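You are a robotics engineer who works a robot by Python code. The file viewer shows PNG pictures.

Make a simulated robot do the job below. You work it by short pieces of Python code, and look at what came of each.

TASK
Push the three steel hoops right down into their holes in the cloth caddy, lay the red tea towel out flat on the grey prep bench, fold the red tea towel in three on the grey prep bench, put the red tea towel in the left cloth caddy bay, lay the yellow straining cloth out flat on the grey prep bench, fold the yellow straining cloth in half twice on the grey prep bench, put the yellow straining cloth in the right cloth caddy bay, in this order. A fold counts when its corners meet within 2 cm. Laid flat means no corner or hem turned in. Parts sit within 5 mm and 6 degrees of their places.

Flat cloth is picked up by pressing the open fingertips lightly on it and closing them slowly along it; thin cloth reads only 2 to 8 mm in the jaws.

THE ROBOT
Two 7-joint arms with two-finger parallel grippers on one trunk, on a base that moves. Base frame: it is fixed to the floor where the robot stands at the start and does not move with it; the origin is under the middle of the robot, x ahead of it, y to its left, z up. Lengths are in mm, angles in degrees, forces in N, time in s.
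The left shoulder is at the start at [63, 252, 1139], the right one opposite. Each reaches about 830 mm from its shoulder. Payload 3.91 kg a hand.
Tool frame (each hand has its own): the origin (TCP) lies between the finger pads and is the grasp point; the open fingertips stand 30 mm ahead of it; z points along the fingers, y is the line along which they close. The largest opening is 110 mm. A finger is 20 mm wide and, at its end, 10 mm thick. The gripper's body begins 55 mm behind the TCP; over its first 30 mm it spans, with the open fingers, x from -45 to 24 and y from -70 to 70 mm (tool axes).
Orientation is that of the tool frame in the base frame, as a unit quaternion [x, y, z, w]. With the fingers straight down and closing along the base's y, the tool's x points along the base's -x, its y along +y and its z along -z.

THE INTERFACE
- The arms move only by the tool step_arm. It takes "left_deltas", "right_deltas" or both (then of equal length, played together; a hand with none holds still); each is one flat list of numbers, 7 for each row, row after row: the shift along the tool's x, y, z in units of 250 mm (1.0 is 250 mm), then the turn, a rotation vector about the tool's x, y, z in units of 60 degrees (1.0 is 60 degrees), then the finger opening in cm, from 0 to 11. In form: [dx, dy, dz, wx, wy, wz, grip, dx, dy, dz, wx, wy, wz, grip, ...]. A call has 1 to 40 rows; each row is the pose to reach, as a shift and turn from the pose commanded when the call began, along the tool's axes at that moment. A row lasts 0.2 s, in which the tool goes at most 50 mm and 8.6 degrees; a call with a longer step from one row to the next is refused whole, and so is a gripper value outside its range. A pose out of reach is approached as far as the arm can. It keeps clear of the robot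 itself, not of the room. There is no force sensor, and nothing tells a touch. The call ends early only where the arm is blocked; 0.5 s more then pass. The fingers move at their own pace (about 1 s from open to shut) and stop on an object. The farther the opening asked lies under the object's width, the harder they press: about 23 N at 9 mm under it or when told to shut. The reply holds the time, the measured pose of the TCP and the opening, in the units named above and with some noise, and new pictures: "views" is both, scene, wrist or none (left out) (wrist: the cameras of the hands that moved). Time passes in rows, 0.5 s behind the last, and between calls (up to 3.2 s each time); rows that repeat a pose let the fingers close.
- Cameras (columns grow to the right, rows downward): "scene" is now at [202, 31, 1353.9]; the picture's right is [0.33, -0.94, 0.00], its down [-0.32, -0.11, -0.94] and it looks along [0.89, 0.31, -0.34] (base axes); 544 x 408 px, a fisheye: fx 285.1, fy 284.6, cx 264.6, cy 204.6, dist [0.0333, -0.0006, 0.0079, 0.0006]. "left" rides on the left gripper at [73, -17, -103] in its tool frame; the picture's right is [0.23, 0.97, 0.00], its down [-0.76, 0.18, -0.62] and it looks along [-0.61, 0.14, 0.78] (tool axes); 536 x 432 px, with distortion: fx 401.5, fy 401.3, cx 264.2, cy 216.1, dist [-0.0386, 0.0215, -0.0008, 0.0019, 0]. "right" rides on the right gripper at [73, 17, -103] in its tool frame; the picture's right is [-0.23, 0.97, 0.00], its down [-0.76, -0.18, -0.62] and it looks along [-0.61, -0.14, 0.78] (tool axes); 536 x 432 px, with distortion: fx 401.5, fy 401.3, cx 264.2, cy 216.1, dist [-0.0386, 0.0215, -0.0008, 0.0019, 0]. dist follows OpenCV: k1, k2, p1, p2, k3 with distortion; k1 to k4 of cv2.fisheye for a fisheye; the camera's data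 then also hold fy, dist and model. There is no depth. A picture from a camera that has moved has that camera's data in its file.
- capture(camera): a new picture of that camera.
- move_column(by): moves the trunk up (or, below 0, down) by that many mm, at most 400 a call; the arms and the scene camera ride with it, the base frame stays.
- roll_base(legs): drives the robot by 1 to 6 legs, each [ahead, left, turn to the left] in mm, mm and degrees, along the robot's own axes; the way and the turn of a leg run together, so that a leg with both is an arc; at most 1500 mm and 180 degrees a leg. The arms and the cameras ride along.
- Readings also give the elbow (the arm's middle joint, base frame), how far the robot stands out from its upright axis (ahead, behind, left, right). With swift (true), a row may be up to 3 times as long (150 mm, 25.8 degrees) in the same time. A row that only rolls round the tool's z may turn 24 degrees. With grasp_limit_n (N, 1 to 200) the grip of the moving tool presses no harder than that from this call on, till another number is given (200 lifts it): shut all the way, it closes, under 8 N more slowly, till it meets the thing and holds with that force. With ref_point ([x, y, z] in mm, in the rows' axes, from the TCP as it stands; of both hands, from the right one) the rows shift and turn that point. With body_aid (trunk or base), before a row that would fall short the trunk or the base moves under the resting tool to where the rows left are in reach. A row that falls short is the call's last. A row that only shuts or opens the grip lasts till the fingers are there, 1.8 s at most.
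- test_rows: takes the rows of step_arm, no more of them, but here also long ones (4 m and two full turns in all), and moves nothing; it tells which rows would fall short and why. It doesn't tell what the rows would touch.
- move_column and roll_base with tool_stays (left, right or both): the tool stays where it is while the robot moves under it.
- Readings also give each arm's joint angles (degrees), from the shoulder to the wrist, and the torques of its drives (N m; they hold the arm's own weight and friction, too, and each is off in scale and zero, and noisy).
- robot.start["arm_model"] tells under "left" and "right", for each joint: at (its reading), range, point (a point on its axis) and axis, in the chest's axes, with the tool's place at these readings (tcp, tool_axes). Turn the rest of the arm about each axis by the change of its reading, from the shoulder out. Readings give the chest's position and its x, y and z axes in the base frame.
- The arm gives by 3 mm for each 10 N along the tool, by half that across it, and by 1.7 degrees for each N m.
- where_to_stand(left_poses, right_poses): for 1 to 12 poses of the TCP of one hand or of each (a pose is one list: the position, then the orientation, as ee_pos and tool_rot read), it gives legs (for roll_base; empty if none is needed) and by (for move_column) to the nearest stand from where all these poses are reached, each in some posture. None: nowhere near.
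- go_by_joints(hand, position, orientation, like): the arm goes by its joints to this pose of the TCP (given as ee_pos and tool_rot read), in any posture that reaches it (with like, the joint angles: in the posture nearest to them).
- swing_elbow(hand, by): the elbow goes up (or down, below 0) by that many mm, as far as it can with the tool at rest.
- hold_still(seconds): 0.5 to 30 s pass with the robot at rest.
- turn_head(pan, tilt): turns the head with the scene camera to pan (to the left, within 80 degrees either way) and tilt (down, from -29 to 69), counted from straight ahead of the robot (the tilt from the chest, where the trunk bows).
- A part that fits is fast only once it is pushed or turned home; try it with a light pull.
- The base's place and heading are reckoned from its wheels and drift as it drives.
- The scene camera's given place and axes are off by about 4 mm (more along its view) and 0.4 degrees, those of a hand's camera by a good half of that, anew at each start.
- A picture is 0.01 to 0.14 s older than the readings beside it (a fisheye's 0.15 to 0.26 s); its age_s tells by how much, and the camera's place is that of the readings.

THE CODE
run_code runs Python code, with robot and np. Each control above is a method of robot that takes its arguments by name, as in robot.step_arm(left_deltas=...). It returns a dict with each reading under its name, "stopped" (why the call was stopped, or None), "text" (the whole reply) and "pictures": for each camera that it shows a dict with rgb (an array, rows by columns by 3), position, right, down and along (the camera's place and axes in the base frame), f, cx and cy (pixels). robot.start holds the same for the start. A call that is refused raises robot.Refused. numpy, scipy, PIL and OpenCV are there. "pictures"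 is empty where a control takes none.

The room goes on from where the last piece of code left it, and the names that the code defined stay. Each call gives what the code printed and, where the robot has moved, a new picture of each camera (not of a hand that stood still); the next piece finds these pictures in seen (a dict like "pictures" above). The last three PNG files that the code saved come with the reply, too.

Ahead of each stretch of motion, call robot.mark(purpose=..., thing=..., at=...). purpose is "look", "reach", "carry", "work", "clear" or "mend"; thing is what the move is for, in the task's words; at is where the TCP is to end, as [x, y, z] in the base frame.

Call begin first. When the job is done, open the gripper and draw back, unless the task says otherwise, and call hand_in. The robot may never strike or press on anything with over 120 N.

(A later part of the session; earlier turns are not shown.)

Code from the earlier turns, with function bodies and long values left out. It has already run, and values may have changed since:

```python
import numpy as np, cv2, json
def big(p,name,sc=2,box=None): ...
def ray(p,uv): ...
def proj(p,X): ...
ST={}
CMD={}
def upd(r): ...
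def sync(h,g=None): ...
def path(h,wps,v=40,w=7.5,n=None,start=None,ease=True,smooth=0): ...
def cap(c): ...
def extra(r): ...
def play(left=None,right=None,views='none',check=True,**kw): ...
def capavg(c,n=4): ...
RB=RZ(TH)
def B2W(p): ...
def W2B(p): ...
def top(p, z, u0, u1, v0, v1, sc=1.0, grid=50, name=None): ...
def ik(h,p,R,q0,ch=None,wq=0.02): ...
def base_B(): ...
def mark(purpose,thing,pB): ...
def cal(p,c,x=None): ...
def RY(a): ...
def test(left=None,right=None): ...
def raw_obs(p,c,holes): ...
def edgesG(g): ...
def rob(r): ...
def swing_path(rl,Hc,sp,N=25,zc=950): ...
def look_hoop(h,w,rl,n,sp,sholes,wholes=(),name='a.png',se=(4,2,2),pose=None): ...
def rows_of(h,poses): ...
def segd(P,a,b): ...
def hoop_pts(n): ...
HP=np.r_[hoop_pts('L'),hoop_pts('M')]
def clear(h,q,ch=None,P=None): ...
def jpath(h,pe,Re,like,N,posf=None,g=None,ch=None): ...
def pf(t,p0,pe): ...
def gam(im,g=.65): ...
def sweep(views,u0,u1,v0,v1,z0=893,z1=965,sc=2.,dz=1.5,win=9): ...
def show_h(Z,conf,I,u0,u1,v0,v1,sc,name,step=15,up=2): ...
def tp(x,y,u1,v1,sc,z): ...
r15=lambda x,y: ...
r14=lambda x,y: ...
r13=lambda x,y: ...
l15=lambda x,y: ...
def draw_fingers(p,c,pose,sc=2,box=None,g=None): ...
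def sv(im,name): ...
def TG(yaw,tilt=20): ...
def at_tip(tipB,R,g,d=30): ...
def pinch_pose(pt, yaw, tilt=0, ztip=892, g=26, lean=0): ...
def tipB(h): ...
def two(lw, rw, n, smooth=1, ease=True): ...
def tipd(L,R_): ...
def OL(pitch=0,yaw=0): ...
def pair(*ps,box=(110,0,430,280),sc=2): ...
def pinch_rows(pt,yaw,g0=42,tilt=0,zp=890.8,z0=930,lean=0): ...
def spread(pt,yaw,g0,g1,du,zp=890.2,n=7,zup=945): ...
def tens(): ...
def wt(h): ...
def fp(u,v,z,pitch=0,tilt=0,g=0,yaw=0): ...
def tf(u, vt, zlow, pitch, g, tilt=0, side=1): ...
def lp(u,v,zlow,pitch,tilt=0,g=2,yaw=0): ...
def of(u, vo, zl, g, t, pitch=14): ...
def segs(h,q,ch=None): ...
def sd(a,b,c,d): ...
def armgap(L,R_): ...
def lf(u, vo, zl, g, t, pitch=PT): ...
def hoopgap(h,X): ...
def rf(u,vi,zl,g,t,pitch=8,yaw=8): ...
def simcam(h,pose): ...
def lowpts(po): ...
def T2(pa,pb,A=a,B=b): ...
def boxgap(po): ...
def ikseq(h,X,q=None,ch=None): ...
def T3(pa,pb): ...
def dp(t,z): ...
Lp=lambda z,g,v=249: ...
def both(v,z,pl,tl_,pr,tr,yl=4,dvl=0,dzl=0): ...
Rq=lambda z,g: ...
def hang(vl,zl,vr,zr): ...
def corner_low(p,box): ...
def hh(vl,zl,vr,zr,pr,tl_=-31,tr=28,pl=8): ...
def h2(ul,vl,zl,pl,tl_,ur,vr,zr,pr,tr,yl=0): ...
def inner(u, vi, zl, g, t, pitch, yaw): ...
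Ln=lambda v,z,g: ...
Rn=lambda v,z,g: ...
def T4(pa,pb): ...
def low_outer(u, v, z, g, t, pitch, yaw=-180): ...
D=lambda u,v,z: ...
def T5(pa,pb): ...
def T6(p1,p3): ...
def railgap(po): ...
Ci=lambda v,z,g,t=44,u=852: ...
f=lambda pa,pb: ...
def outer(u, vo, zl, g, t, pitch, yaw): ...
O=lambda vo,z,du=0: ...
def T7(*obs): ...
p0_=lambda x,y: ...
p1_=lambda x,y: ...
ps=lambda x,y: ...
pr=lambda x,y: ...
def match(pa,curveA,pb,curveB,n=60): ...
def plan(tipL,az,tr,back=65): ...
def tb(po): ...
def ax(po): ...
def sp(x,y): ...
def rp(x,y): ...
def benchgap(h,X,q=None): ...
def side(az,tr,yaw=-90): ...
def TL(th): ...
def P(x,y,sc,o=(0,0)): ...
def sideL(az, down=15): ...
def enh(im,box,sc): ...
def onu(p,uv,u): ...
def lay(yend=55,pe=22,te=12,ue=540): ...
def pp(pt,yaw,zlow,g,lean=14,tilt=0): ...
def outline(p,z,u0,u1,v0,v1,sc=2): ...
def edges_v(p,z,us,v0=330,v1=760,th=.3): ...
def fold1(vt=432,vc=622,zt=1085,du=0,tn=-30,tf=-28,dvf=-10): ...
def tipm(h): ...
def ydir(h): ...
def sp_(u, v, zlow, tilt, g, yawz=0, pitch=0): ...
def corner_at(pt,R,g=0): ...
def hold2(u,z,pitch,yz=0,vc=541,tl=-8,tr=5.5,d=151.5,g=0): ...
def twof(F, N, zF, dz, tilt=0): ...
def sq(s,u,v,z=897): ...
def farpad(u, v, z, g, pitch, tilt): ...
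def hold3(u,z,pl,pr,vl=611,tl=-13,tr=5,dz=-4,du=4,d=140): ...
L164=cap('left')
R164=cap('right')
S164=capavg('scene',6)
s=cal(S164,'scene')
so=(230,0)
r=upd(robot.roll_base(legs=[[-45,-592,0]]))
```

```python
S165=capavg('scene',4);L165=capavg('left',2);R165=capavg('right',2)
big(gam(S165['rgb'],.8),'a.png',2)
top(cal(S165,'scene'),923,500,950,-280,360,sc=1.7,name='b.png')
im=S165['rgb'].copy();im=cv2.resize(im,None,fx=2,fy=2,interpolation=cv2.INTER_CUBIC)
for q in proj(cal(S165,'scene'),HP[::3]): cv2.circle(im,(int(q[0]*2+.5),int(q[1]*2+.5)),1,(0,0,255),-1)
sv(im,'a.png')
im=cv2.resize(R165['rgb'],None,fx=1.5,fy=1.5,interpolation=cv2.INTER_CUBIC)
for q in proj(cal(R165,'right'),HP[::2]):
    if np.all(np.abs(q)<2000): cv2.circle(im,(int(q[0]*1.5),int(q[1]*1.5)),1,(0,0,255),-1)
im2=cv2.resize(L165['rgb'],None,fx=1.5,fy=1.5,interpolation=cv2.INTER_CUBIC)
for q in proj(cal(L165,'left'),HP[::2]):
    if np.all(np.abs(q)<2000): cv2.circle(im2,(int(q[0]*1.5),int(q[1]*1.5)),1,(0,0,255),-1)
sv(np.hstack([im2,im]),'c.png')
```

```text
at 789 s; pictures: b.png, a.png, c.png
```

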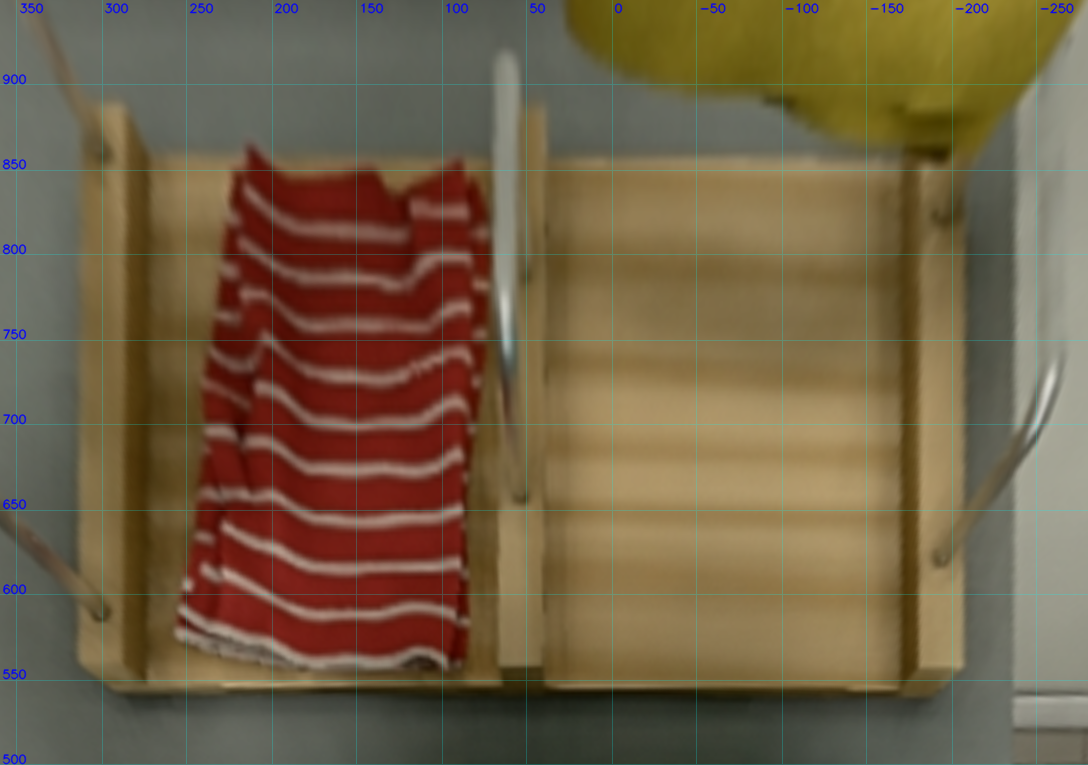

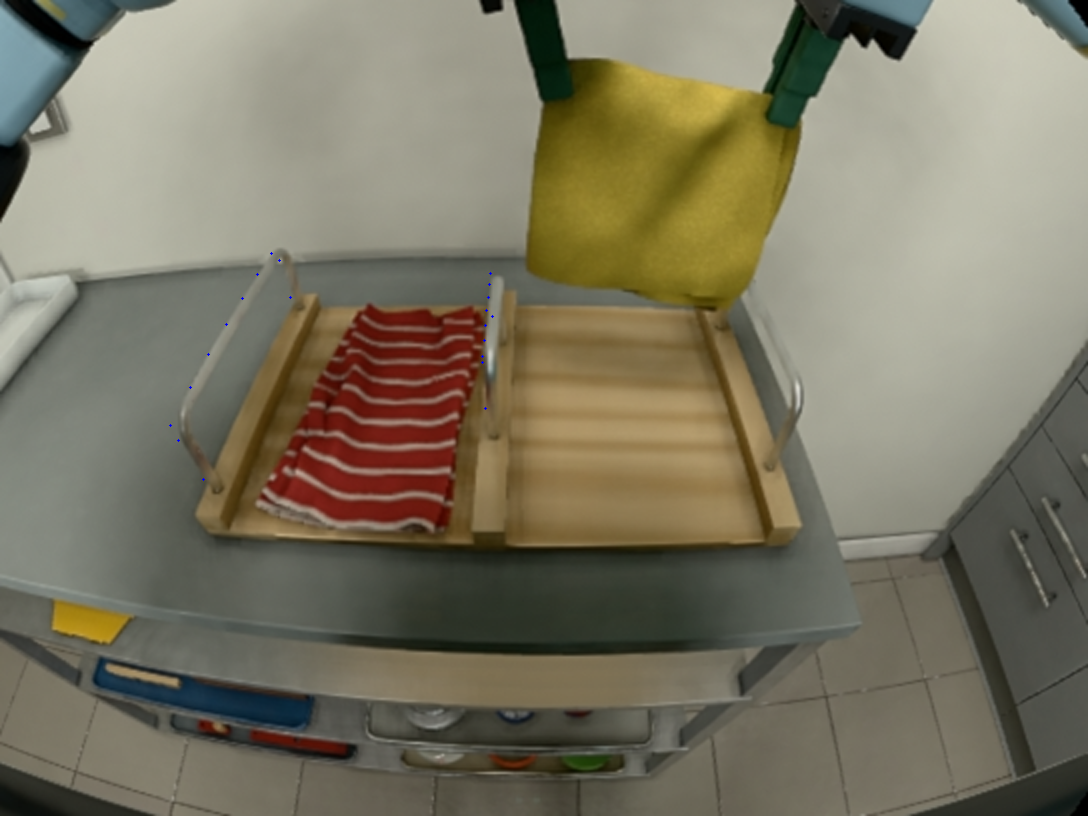

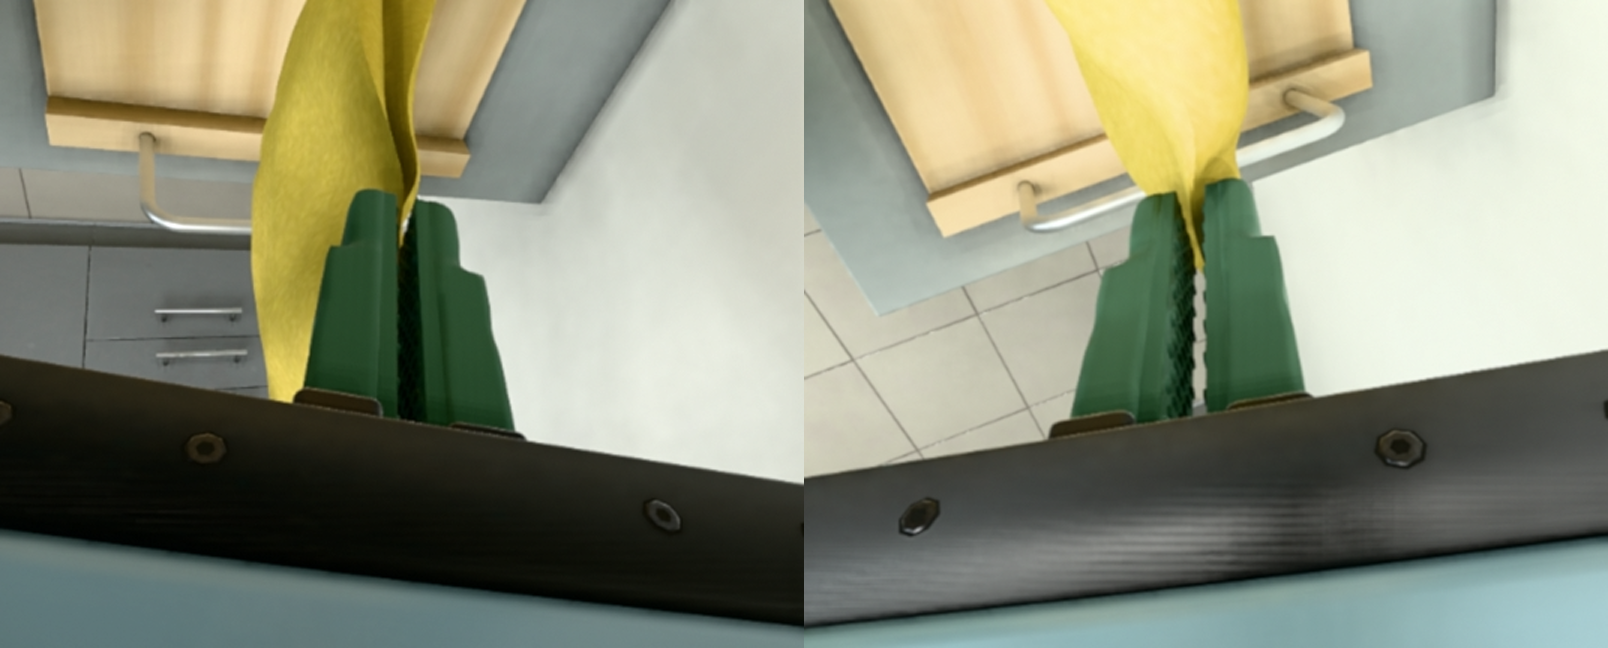

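```python
HP0=HP.copy()
def hoop_pts(v,u0,u1,zt=1011,z0=923):
    a=[[u0,v,z] for z in np.arange(z0,zt,6)]+[[u,v,zt] for u in np.arange(u0,u1+1,6)]+[[u1,v,z] for z in np.arange(z0,zt,6)]
    return B2W(np.array(a,float))
rr=cal(R165,'right');ll=cal(L165,'left');s=cal(S165,'scene')
print('near foot',T7((s,P(771,467,2)),(ll,P(146,137,1.5)),(rr,P(1028-804,187,1.5))),'far foot',T7((s,P(723,324,2)),(rr,P(1293-804,95,1.5))))
print('bar',match(ll,[P(*q,1.5) for q in[(175,226),(210,230),(245,231)]],s,[P(*q,2) for q in[(797,395),(790,370),(770,330),(748,295)]]))
HP=np.vstack([hoop_pts(299,587,857),hoop_pts(53,657,788),hoop_pts(-194,619,821)])
def place(ue=597,vl=10,tl=-16,tr=0,pe=36,d=141):
    W=[hold3(752,1130,22,22,vl,tl,tr,dz=-3,du=0,d=d),hold3(768,1082,26,26,vl,tl,tr,dz=-3,du=0,d=d),hold3(735,1052,29,29,vl,tl,tr,dz=-3,du=0,d=d),hold3(ue+38,952,pe,pe,vl,tl,tr,dz=-2,du=1,d=d),hold3(ue,913,pe,pe,vl,tl,tr,dz=0,du=3,d=d)]
    return two([w[0] for w in W],[w[1] for w in W],[4,2,2,6,3])
for kw in(dict(),dict(tr=-4,tl=-20),dict(tr=-4,tl=-20,ue=590,pe=38)):
    L,R_=place(**kw)
    print(kw,test(L,R_)[:250]);print('  box R',[boxgap(x) for x in R_]);print('  box L',[boxgap(x) for x in L]);print('  hoop',min(hoopgap('right',R_)),min(hoopgap('left',L)),'arm',min(armgap(L,R_)))
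```

```text
near foot ([623.0, -195.0, 921.0], [[-1.1, 0.1], [1.5, 0.2], [-1.2, 2.2]]) far foot ([822.0, -194.0, 928.0], [[-1.0, -0.1], [-0.2, 2.3]])
bar [([638.0, -187.0, 1020.0], 0.0), ([659.0, -180.0, 1029.0], 0.0), ([681.0, -179.0, 1030.0], 0.0)]
{} every row is in reach
  box R [185, 172, 154, 135, 116, 95, 77, 65, 56, 50, 45, 39, 34, 30, 27, 24, 22, 21, 20]
  box L [184, 170, 151, 131, 110, 88, 68, 53, 42, 34, 29, 24, 20, 20, 26, 32, 39, 45, 49]
  hoop 9 0 arm (7, 0)
{'tr': -4, 'tl': -20} every row is in reach
  box R [185, 172, 154, 136, 116, 96, 78, 65, 56, 50, 48, 43, 38, 35, 32, 31, 29, 28, 28]
  box L [184, 170, 151, 131, 110, 88, 68, 53, 42, 34, 29, 23, 17, 18, 25, 32, 38, 44, 49]
  hoop 13 -2 arm (5, 0)
{'tr': -4, 'tl': -20, 'ue': 590, 'pe': 38} every row is in reach
  box R [185, 172, 154, 136, 116, 96, 78, 65, 56, 49, 48, 44, 40, 37, 36, 35, 34, 33, 33]
  box L [184, 170, 151, 131, 110, 88, 68, 53, 42, 34, 29, 23, 17, 21, 28, 36, 45, 52, 56]
  hoop 15 0 arm (4, 0)
at 789 s; pictures: scene
```

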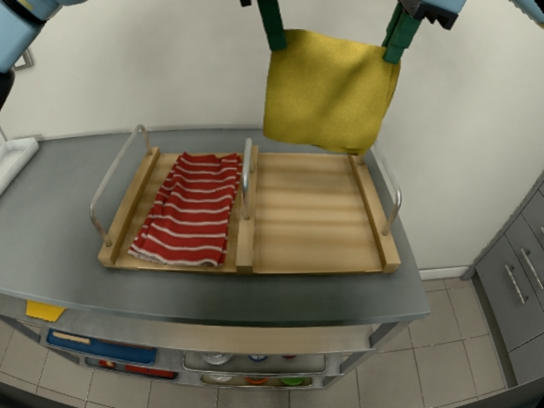

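```python
def onv(p,uv,v):
    o=W2B(p['position']);d=RB.inv().apply(ray(p,uv));return o+d*(v-o[1])/d[1]
print([onv(ll,P(*q,1.5),-194.5).round().tolist() for q in[(190,227),(220,230),(245,231)]],[onv(rr,P(x-804,y,1.5),-194.5).round().tolist() for x,y in[(1070,220),(1120,201),(1270,146),(1310,131)]])
def foregap(h,X):
    q=np.array(ST[h+'_joint angles']);o=[]
    for x in X:
        q,e=ik(h,x[0],x[1],q);S_=segs(h,q)
        o.append(min(int(segd(HP,a,b).min()-r_) for a,b,r_ in S_[:2]))
    return o,W2B(S_[1][0]).round().tolist()
L,R_=place(tr=2,tl=-17,ue=592,pe=37)
print(test(L,R_)[:250]);print('  box',min(boxgap(x) for x in R_),min(boxgap(x) for x in L),'arm',min(armgap(L,R_)))
print(foregap('left',L),foregap('right',R_),benchgap('left',L[-3:]),benchgap('right',R_[-3:]))
print(lowpts(L[-1]).round(),lowpts(R_[-1]).round())
```

```text
[[648.0, -194.0, 1012.0], [667.0, -194.0, 1014.0], [684.0, -194.0, 1014.0]] [[645.0, -194.0, 1008.0], [676.0, -194.0, 1007.0], [772.0, -194.0, 1006.0], [799.0, -194.0, 1005.0]]
every row is in reach
  box 21 19 arm (12, 0)
([199, 190, 177, 163, 149, 137, 125, 117, 111, 103, 96, 88, 80, 73, 66, 61, 57, 54, 53], [500.0, 367.0, 1088.0]) ([269, 258, 244, 227, 210, 192, 175, 162, 151, 138, 127, 116, 109, 105, 104, 105, 107, 109, 110], [446.0, -444.0, 1116.0]) ([39, 31, 25], [[496.0, 368.0, 1067.0]]) ([42, 33, 28], [[444.0, -445.0, 1101.0]])
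[[ 584.   -1.  910.]
 [ 600.    2.  922.]
 [ 584.   18.  904.]
 [ 600.   21.  916.]
 [ 485.  -26.  951.]
 [ 597.   -1. 1031.]
 [ 485.   40.  931.]
 [ 597.   65. 1011.]] [[ 587. -141.  907.]
 [ 603. -141.  919.]
 [ 587. -121.  907.]
 [ 603. -121.  919.]
 [ 488. -177.  937.]
 [ 600. -180. 1021.]
 [ 488. -108.  940.]
 [ 600. -111. 1024.]]
at 789 s; pictures: scene
```

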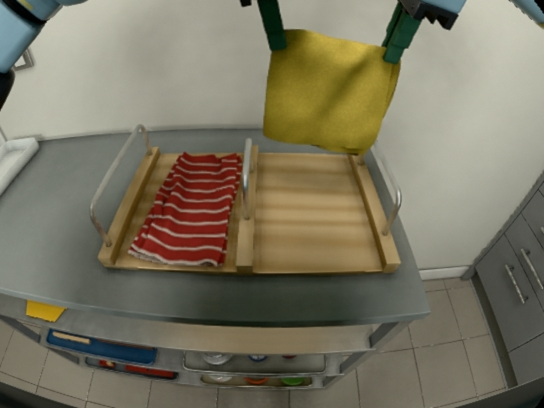

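```python
mark('carry','yellow straining cloth',(592,10,913))
r=play(L,R_)
print(ST['left_finger_gap'],ST['right_finger_gap'],tipm('left').round(1),tipm('right').round(1))
S166=capavg('scene',3);R166=capavg('right',3);L166=capavg('left',2)
top(cal(S166,'scene'),905,540,840,-220,80,sc=3,name='b.png');big(gam(R166['rgb'],1.3),'a.png',1.6)
```

```text
2.9 5.4 [593.1  10.7 914.1] [ 595.  -129.9  912.9]
at 794 s; pictures: scene, right, left, b.png, a.png
```

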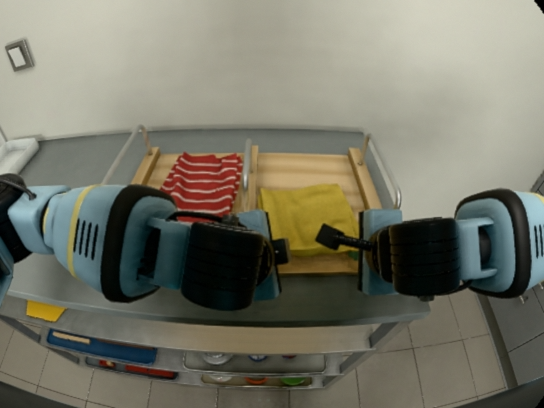

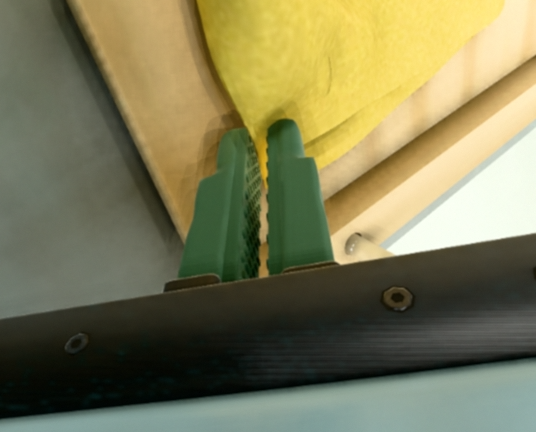

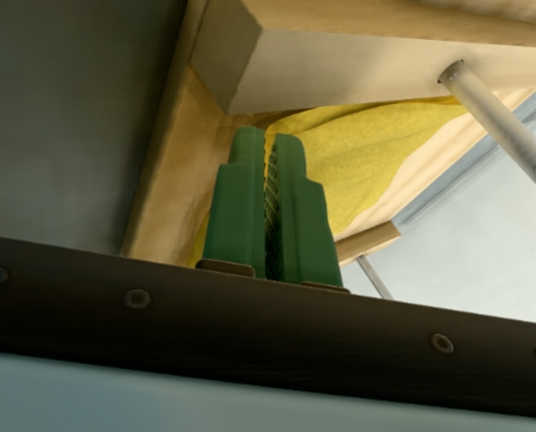

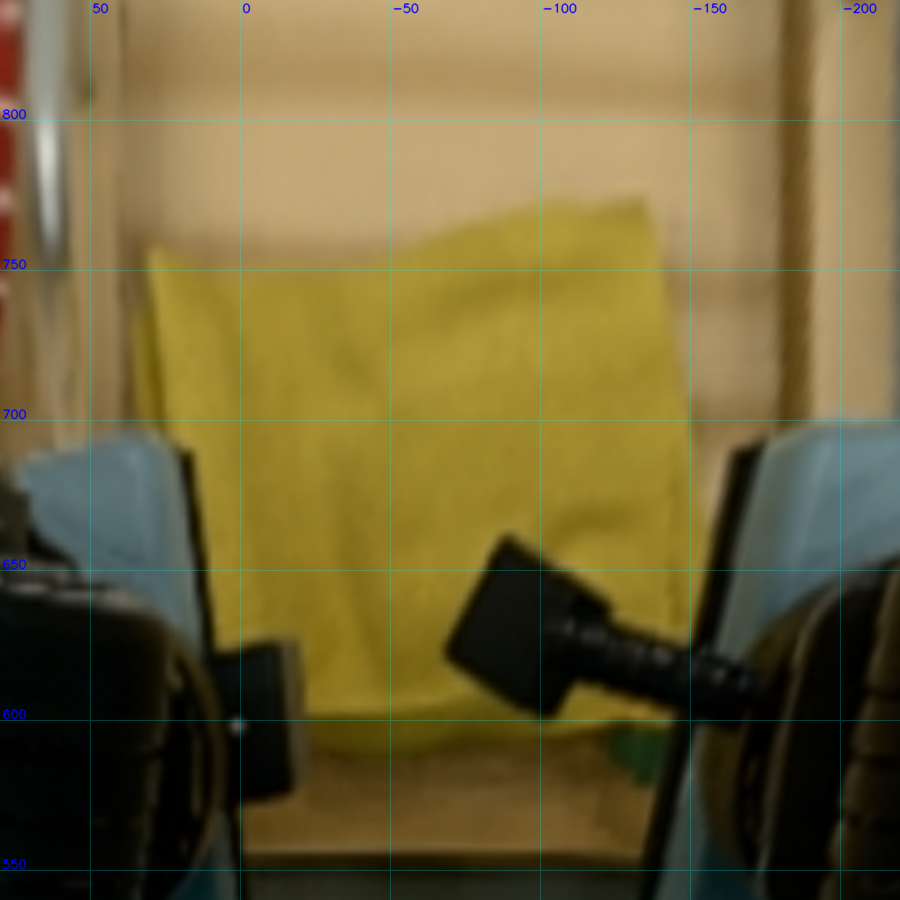

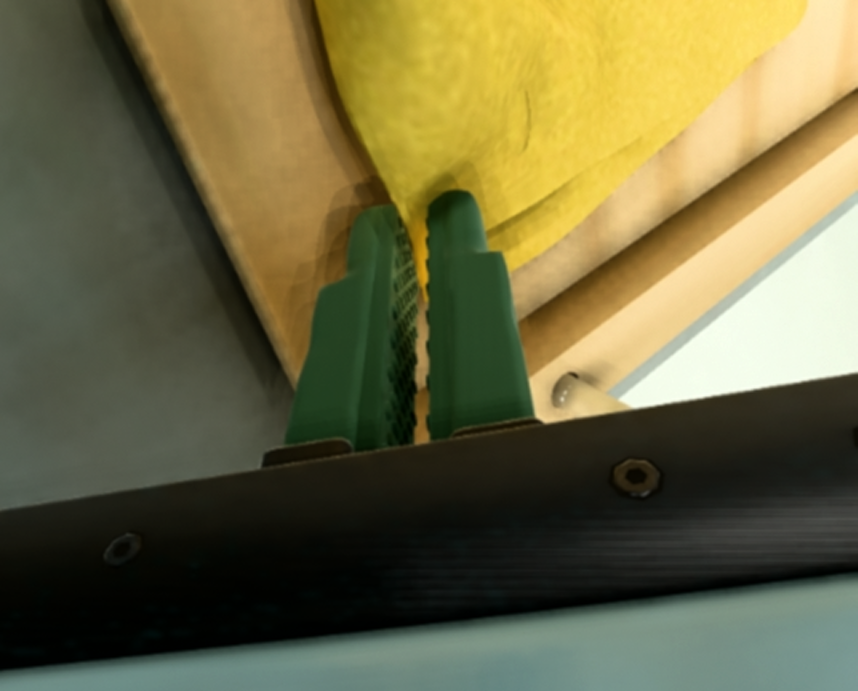

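```python
def h4(u,z,p,g,vl=10,vr=-131,tl=-17,tr=2): return (fp(u,vl,z,p,tl,g,-90),fp(u+3,vr,z,p,tr,g+2,-90))
W=[h4(591,915.5,37,11),h4(588,919,37,16),h4(575,930,35,18),h4(556,955,26,22,vl=18),h4(560,1040,14,22,vl=70,vr=-125,tr=-2)]
L=[w[0] for w in W];R_=[w[1] for w in W]
L=L[:3]+path('left',L[3:],start=L[2],n=5,ease=False);R_=R_[:3]+path('right',[W[3][1],fp(565,-125,985,14,-6,40,-90)],start=R_[2],n=5,ease=False)
print(test(L,R_),min(armgap(L,R_)),min(boxgap(x) for x in R_),min(boxgap(x) for x in L),min(foregap('left',L)[0]))
mark('clear','yellow straining cloth',(560,70,1040))
r=play(L,R_)
S167=capavg('scene',4);R167=capavg('right',3);L167=capavg('left',3)
top(cal(S167,'scene'),905,540,840,-220,80,sc=3,name='b.png');big(gam(L167['rgb'],1.2),'a.png',2)
```

```text
every row is in reach (13, 0) 23 51 56
at 796 s; pictures: scene, right, left, b.png, a.png
```

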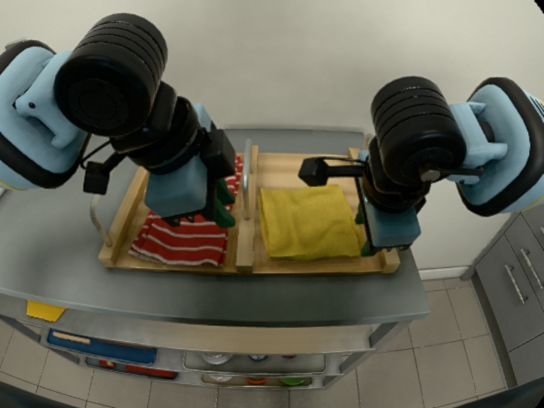

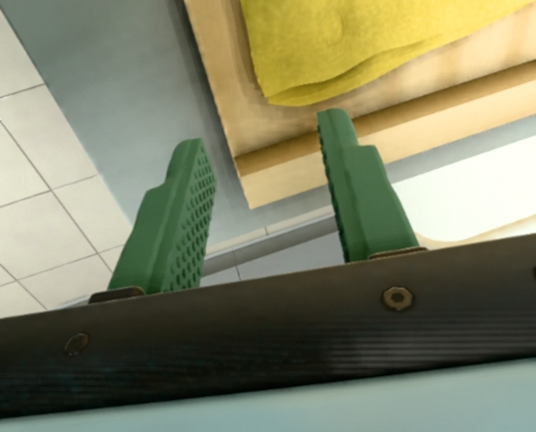

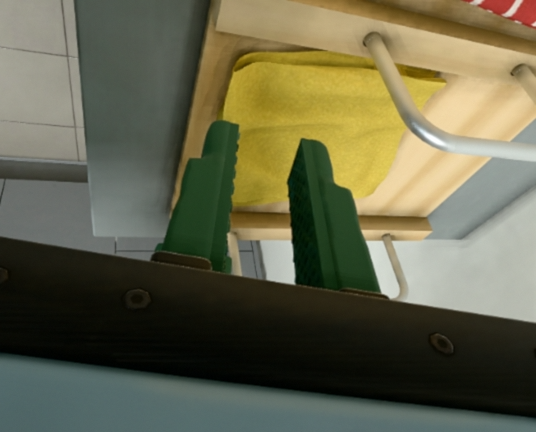

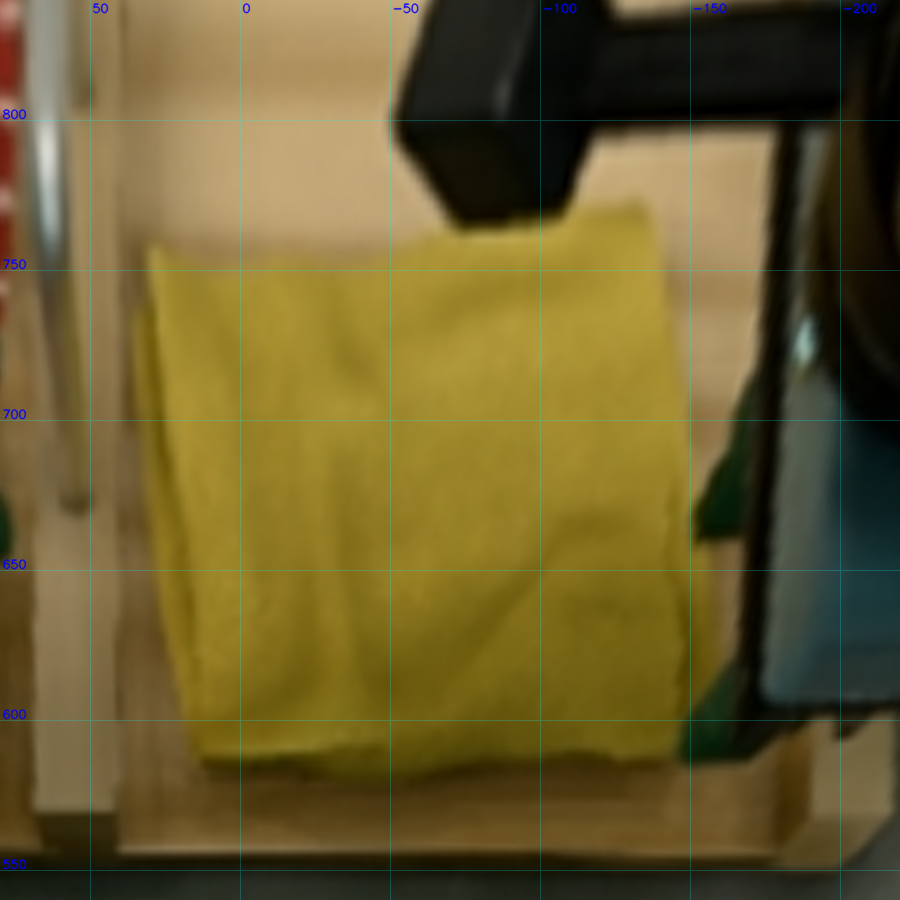

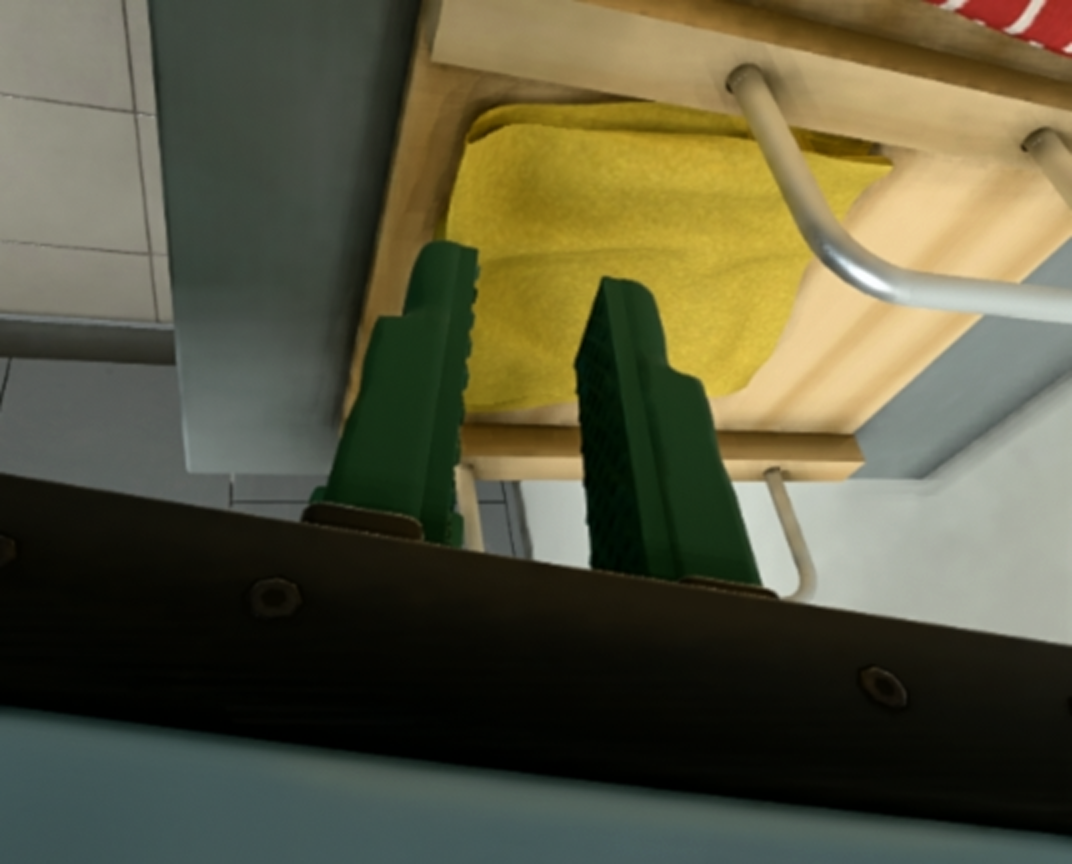

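```python
Nn=np.array([624,-130.]);Ff=np.array([692,-128.])
R_=path('right',[twof(Ff+[-20,6],Nn+[-20,6],955,-0.8,-8),twof(Ff,Nn,918,-0.8,-8)],v=25,smooth=1)
print(test(None,R_),min(armgap([tuple(CMD['left'])],R_)),min(boxgap(x) for x in R_),min(foregap('right',R_)[0]))
mark('mend','yellow straining cloth',(658,-129,903))
r=play(None,R_)
print(tipm('right').round(1),tipB('right').round(1),ydir('right').round(4),ST['right_finger_gap'])
R168=capavg('right',5);S168=capavg('scene',3);L168=capavg('left',3);big(gam(R168['rgb'],1.3),'a.png',2)
top(cal(R168,'right'),904,570,800,-190,-70,sc=4.5,grid=10,name='b.png')
```

```text
every row is in reach (45, 0) 27 60
[ 659.2 -129.8  918.6] [ 658. -129.  919.] [1.   0.03 0.01] 60.3
at 799 s; pictures: scene, right, a.png, b.png
```

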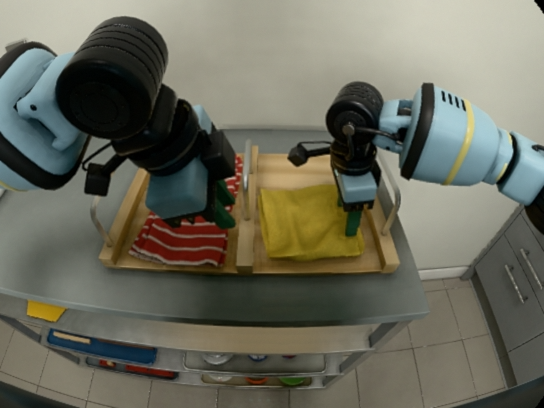

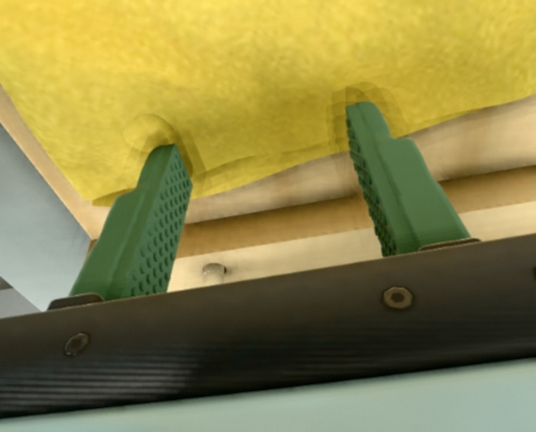

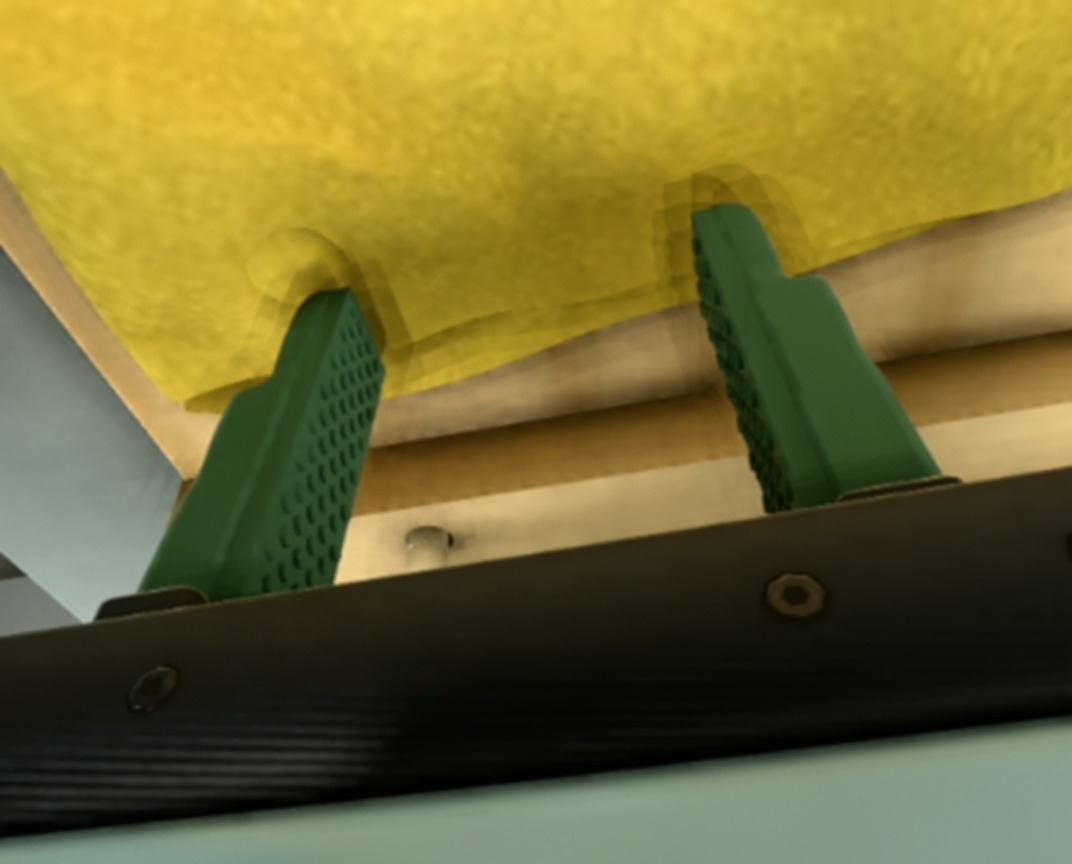

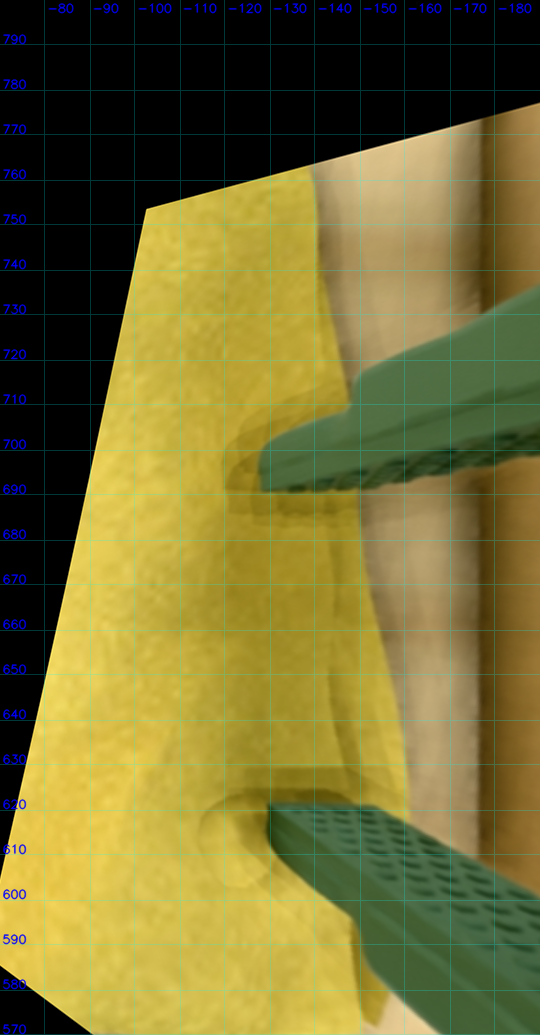

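```python
Nn=np.array([628,-130.]);Ff=np.array([700,-128.]);F1=np.array([684,-124.])
R_=[twof(Ff,Nn,z,-0.6,-8) for z in(911,905,901.2,901.2)]+[twof(Ff+(F1-Ff)*t,Nn,901.2,-0.6,-8) for t in(.33,.67,1,1,1)]
r=play(None,R_)
print(tipm('right').round(1),tipB('right').round(1),ST['right_finger_gap'])
R169=capavg('right',4);big(gam(R169['rgb'],1.3),'a.png',2)
a=top(cal(R168,'right'),904,570,800,-190,-70,sc=4.5,grid=10);b=top(cal(R169,'right'),904,570,800,-190,-70,sc=4.5,grid=10);sv(np.hstack([a,b]),'b.png')
L169=capavg('left',3);pair(L168,L169,box=(280,40,480,240),sc=3);sv(np.hstack([cv2.resize(x['rgb'][40:240,280:480],None,fx=3,fy=3,interpolation=cv2.INTER_CUBIC) for x in(L168,L169)]),'c.png');big(gam(R169['rgb'],1.3),'a.png',2)
```

```text
[ 656.3 -127.4  903.8] [ 656.  -127.   902.3] 48.3
at 800 s; pictures: scene, right, b.png, c.png, a.png
```

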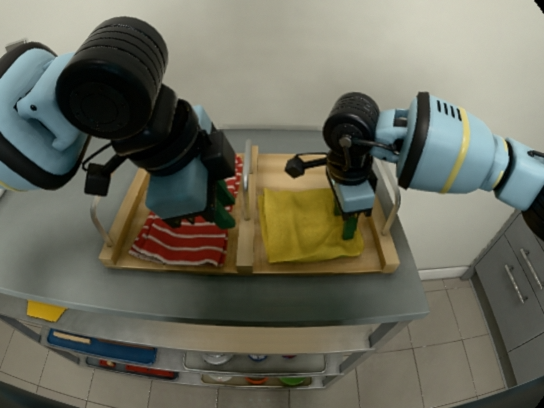

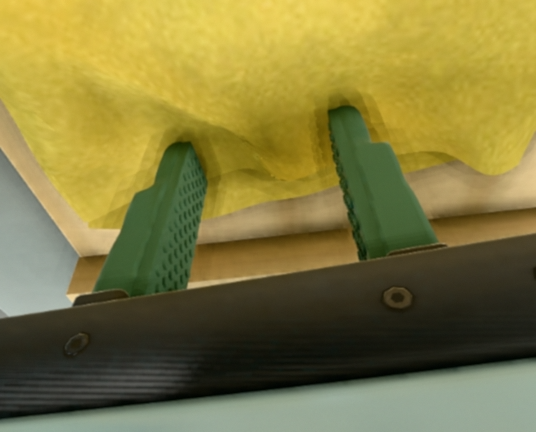

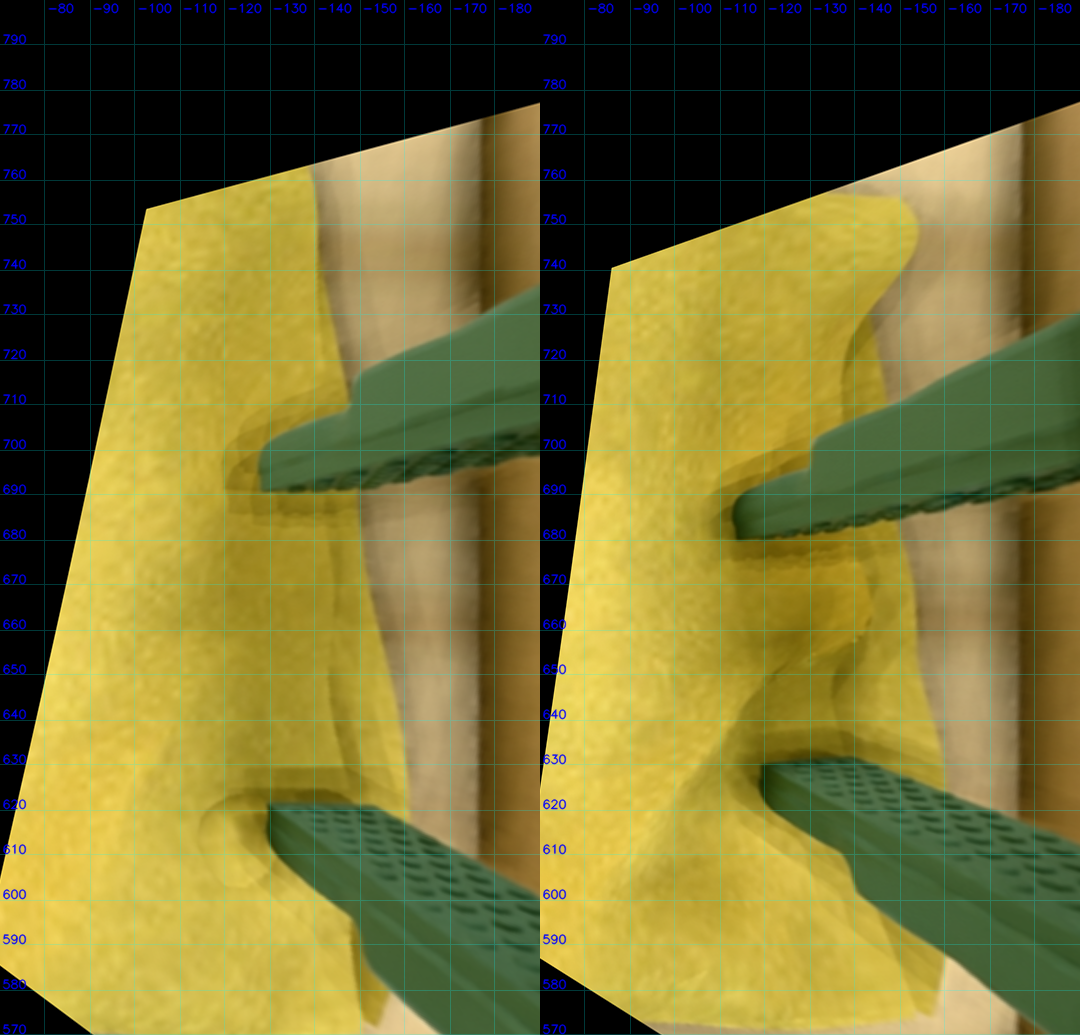

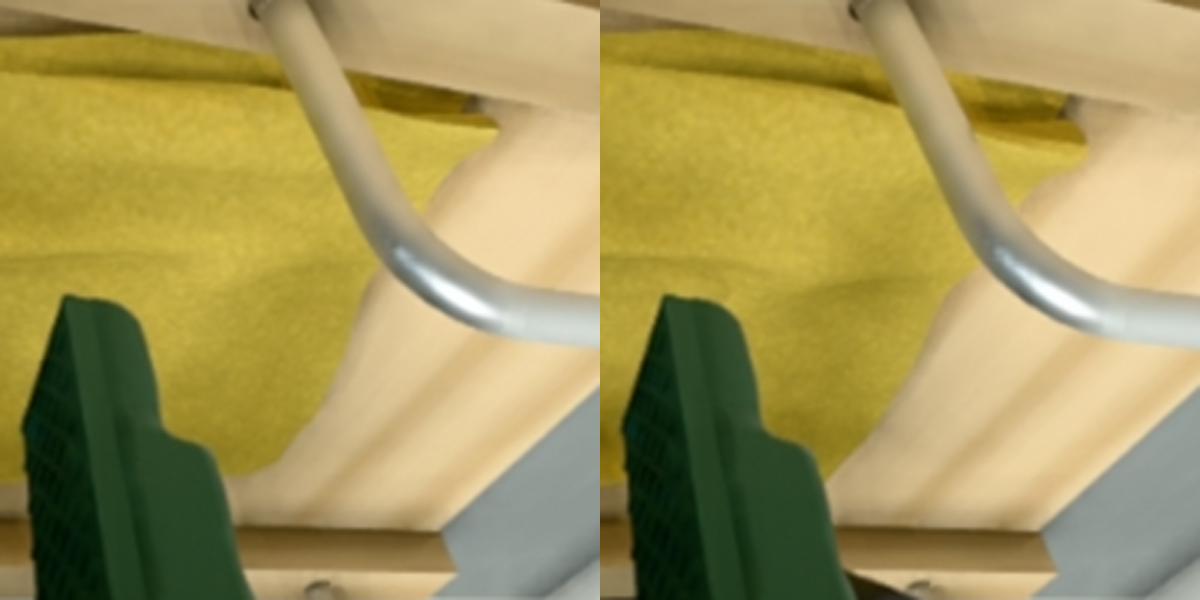

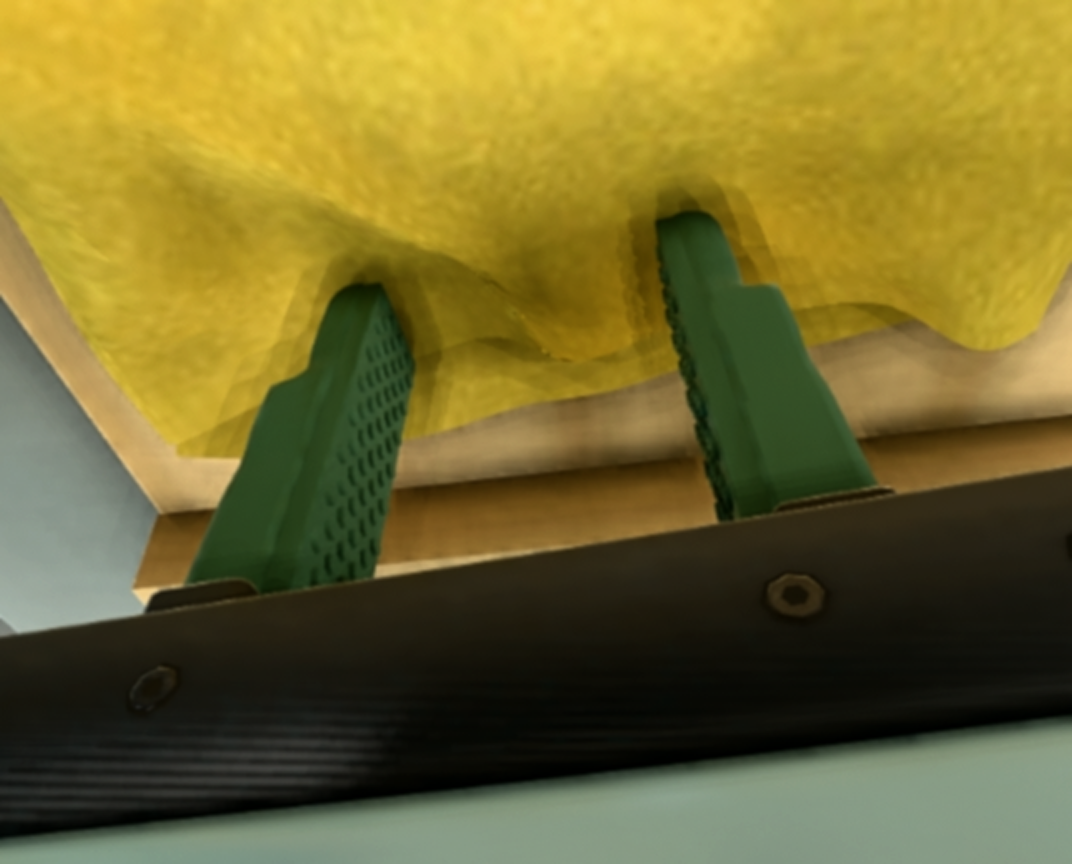

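```python
R_=[twof(F1,Nn,z,-0.6,-8) for z in(908,925,942)]+path('right',[fp(735,-128,965,0,-8,60,-90)],start=twof(F1,Nn,942,-0.6,-8),n=4)
print(test(None,R_),min(boxgap(x) for x in R_))
mark('clear','yellow straining cloth',(735,-128,965))
r=play(None,R_)
R170=capavg('right',5);S170=capavg('scene',4);L170=capavg('left',4);big(gam(R170['rgb'],1.3),'a.png',2)
a=top(cal(R170,'right'),904,640,800,-190,-70,sc=5,grid=10);b=top(cal(S170,'scene'),905,560,800,-190,60,sc=3.333);sv(np.hstack([a,b[:800]]) if b.shape[0]>=800 else np.hstack([a[:b.shape[0]],b]),'b.png')
sv(np.hstack([cv2.resize(x['rgb'][40:240,280:480],None,fx=3,fy=3,interpolation=cv2.INTER_CUBIC) for x in(L168,L170)]),'c.png');big(gam(R170['rgb'],1.3),'a.png',2)
```

```text
every row is in reach 25
at 803 s; pictures: scene, right, b.png, c.png, a.png
```

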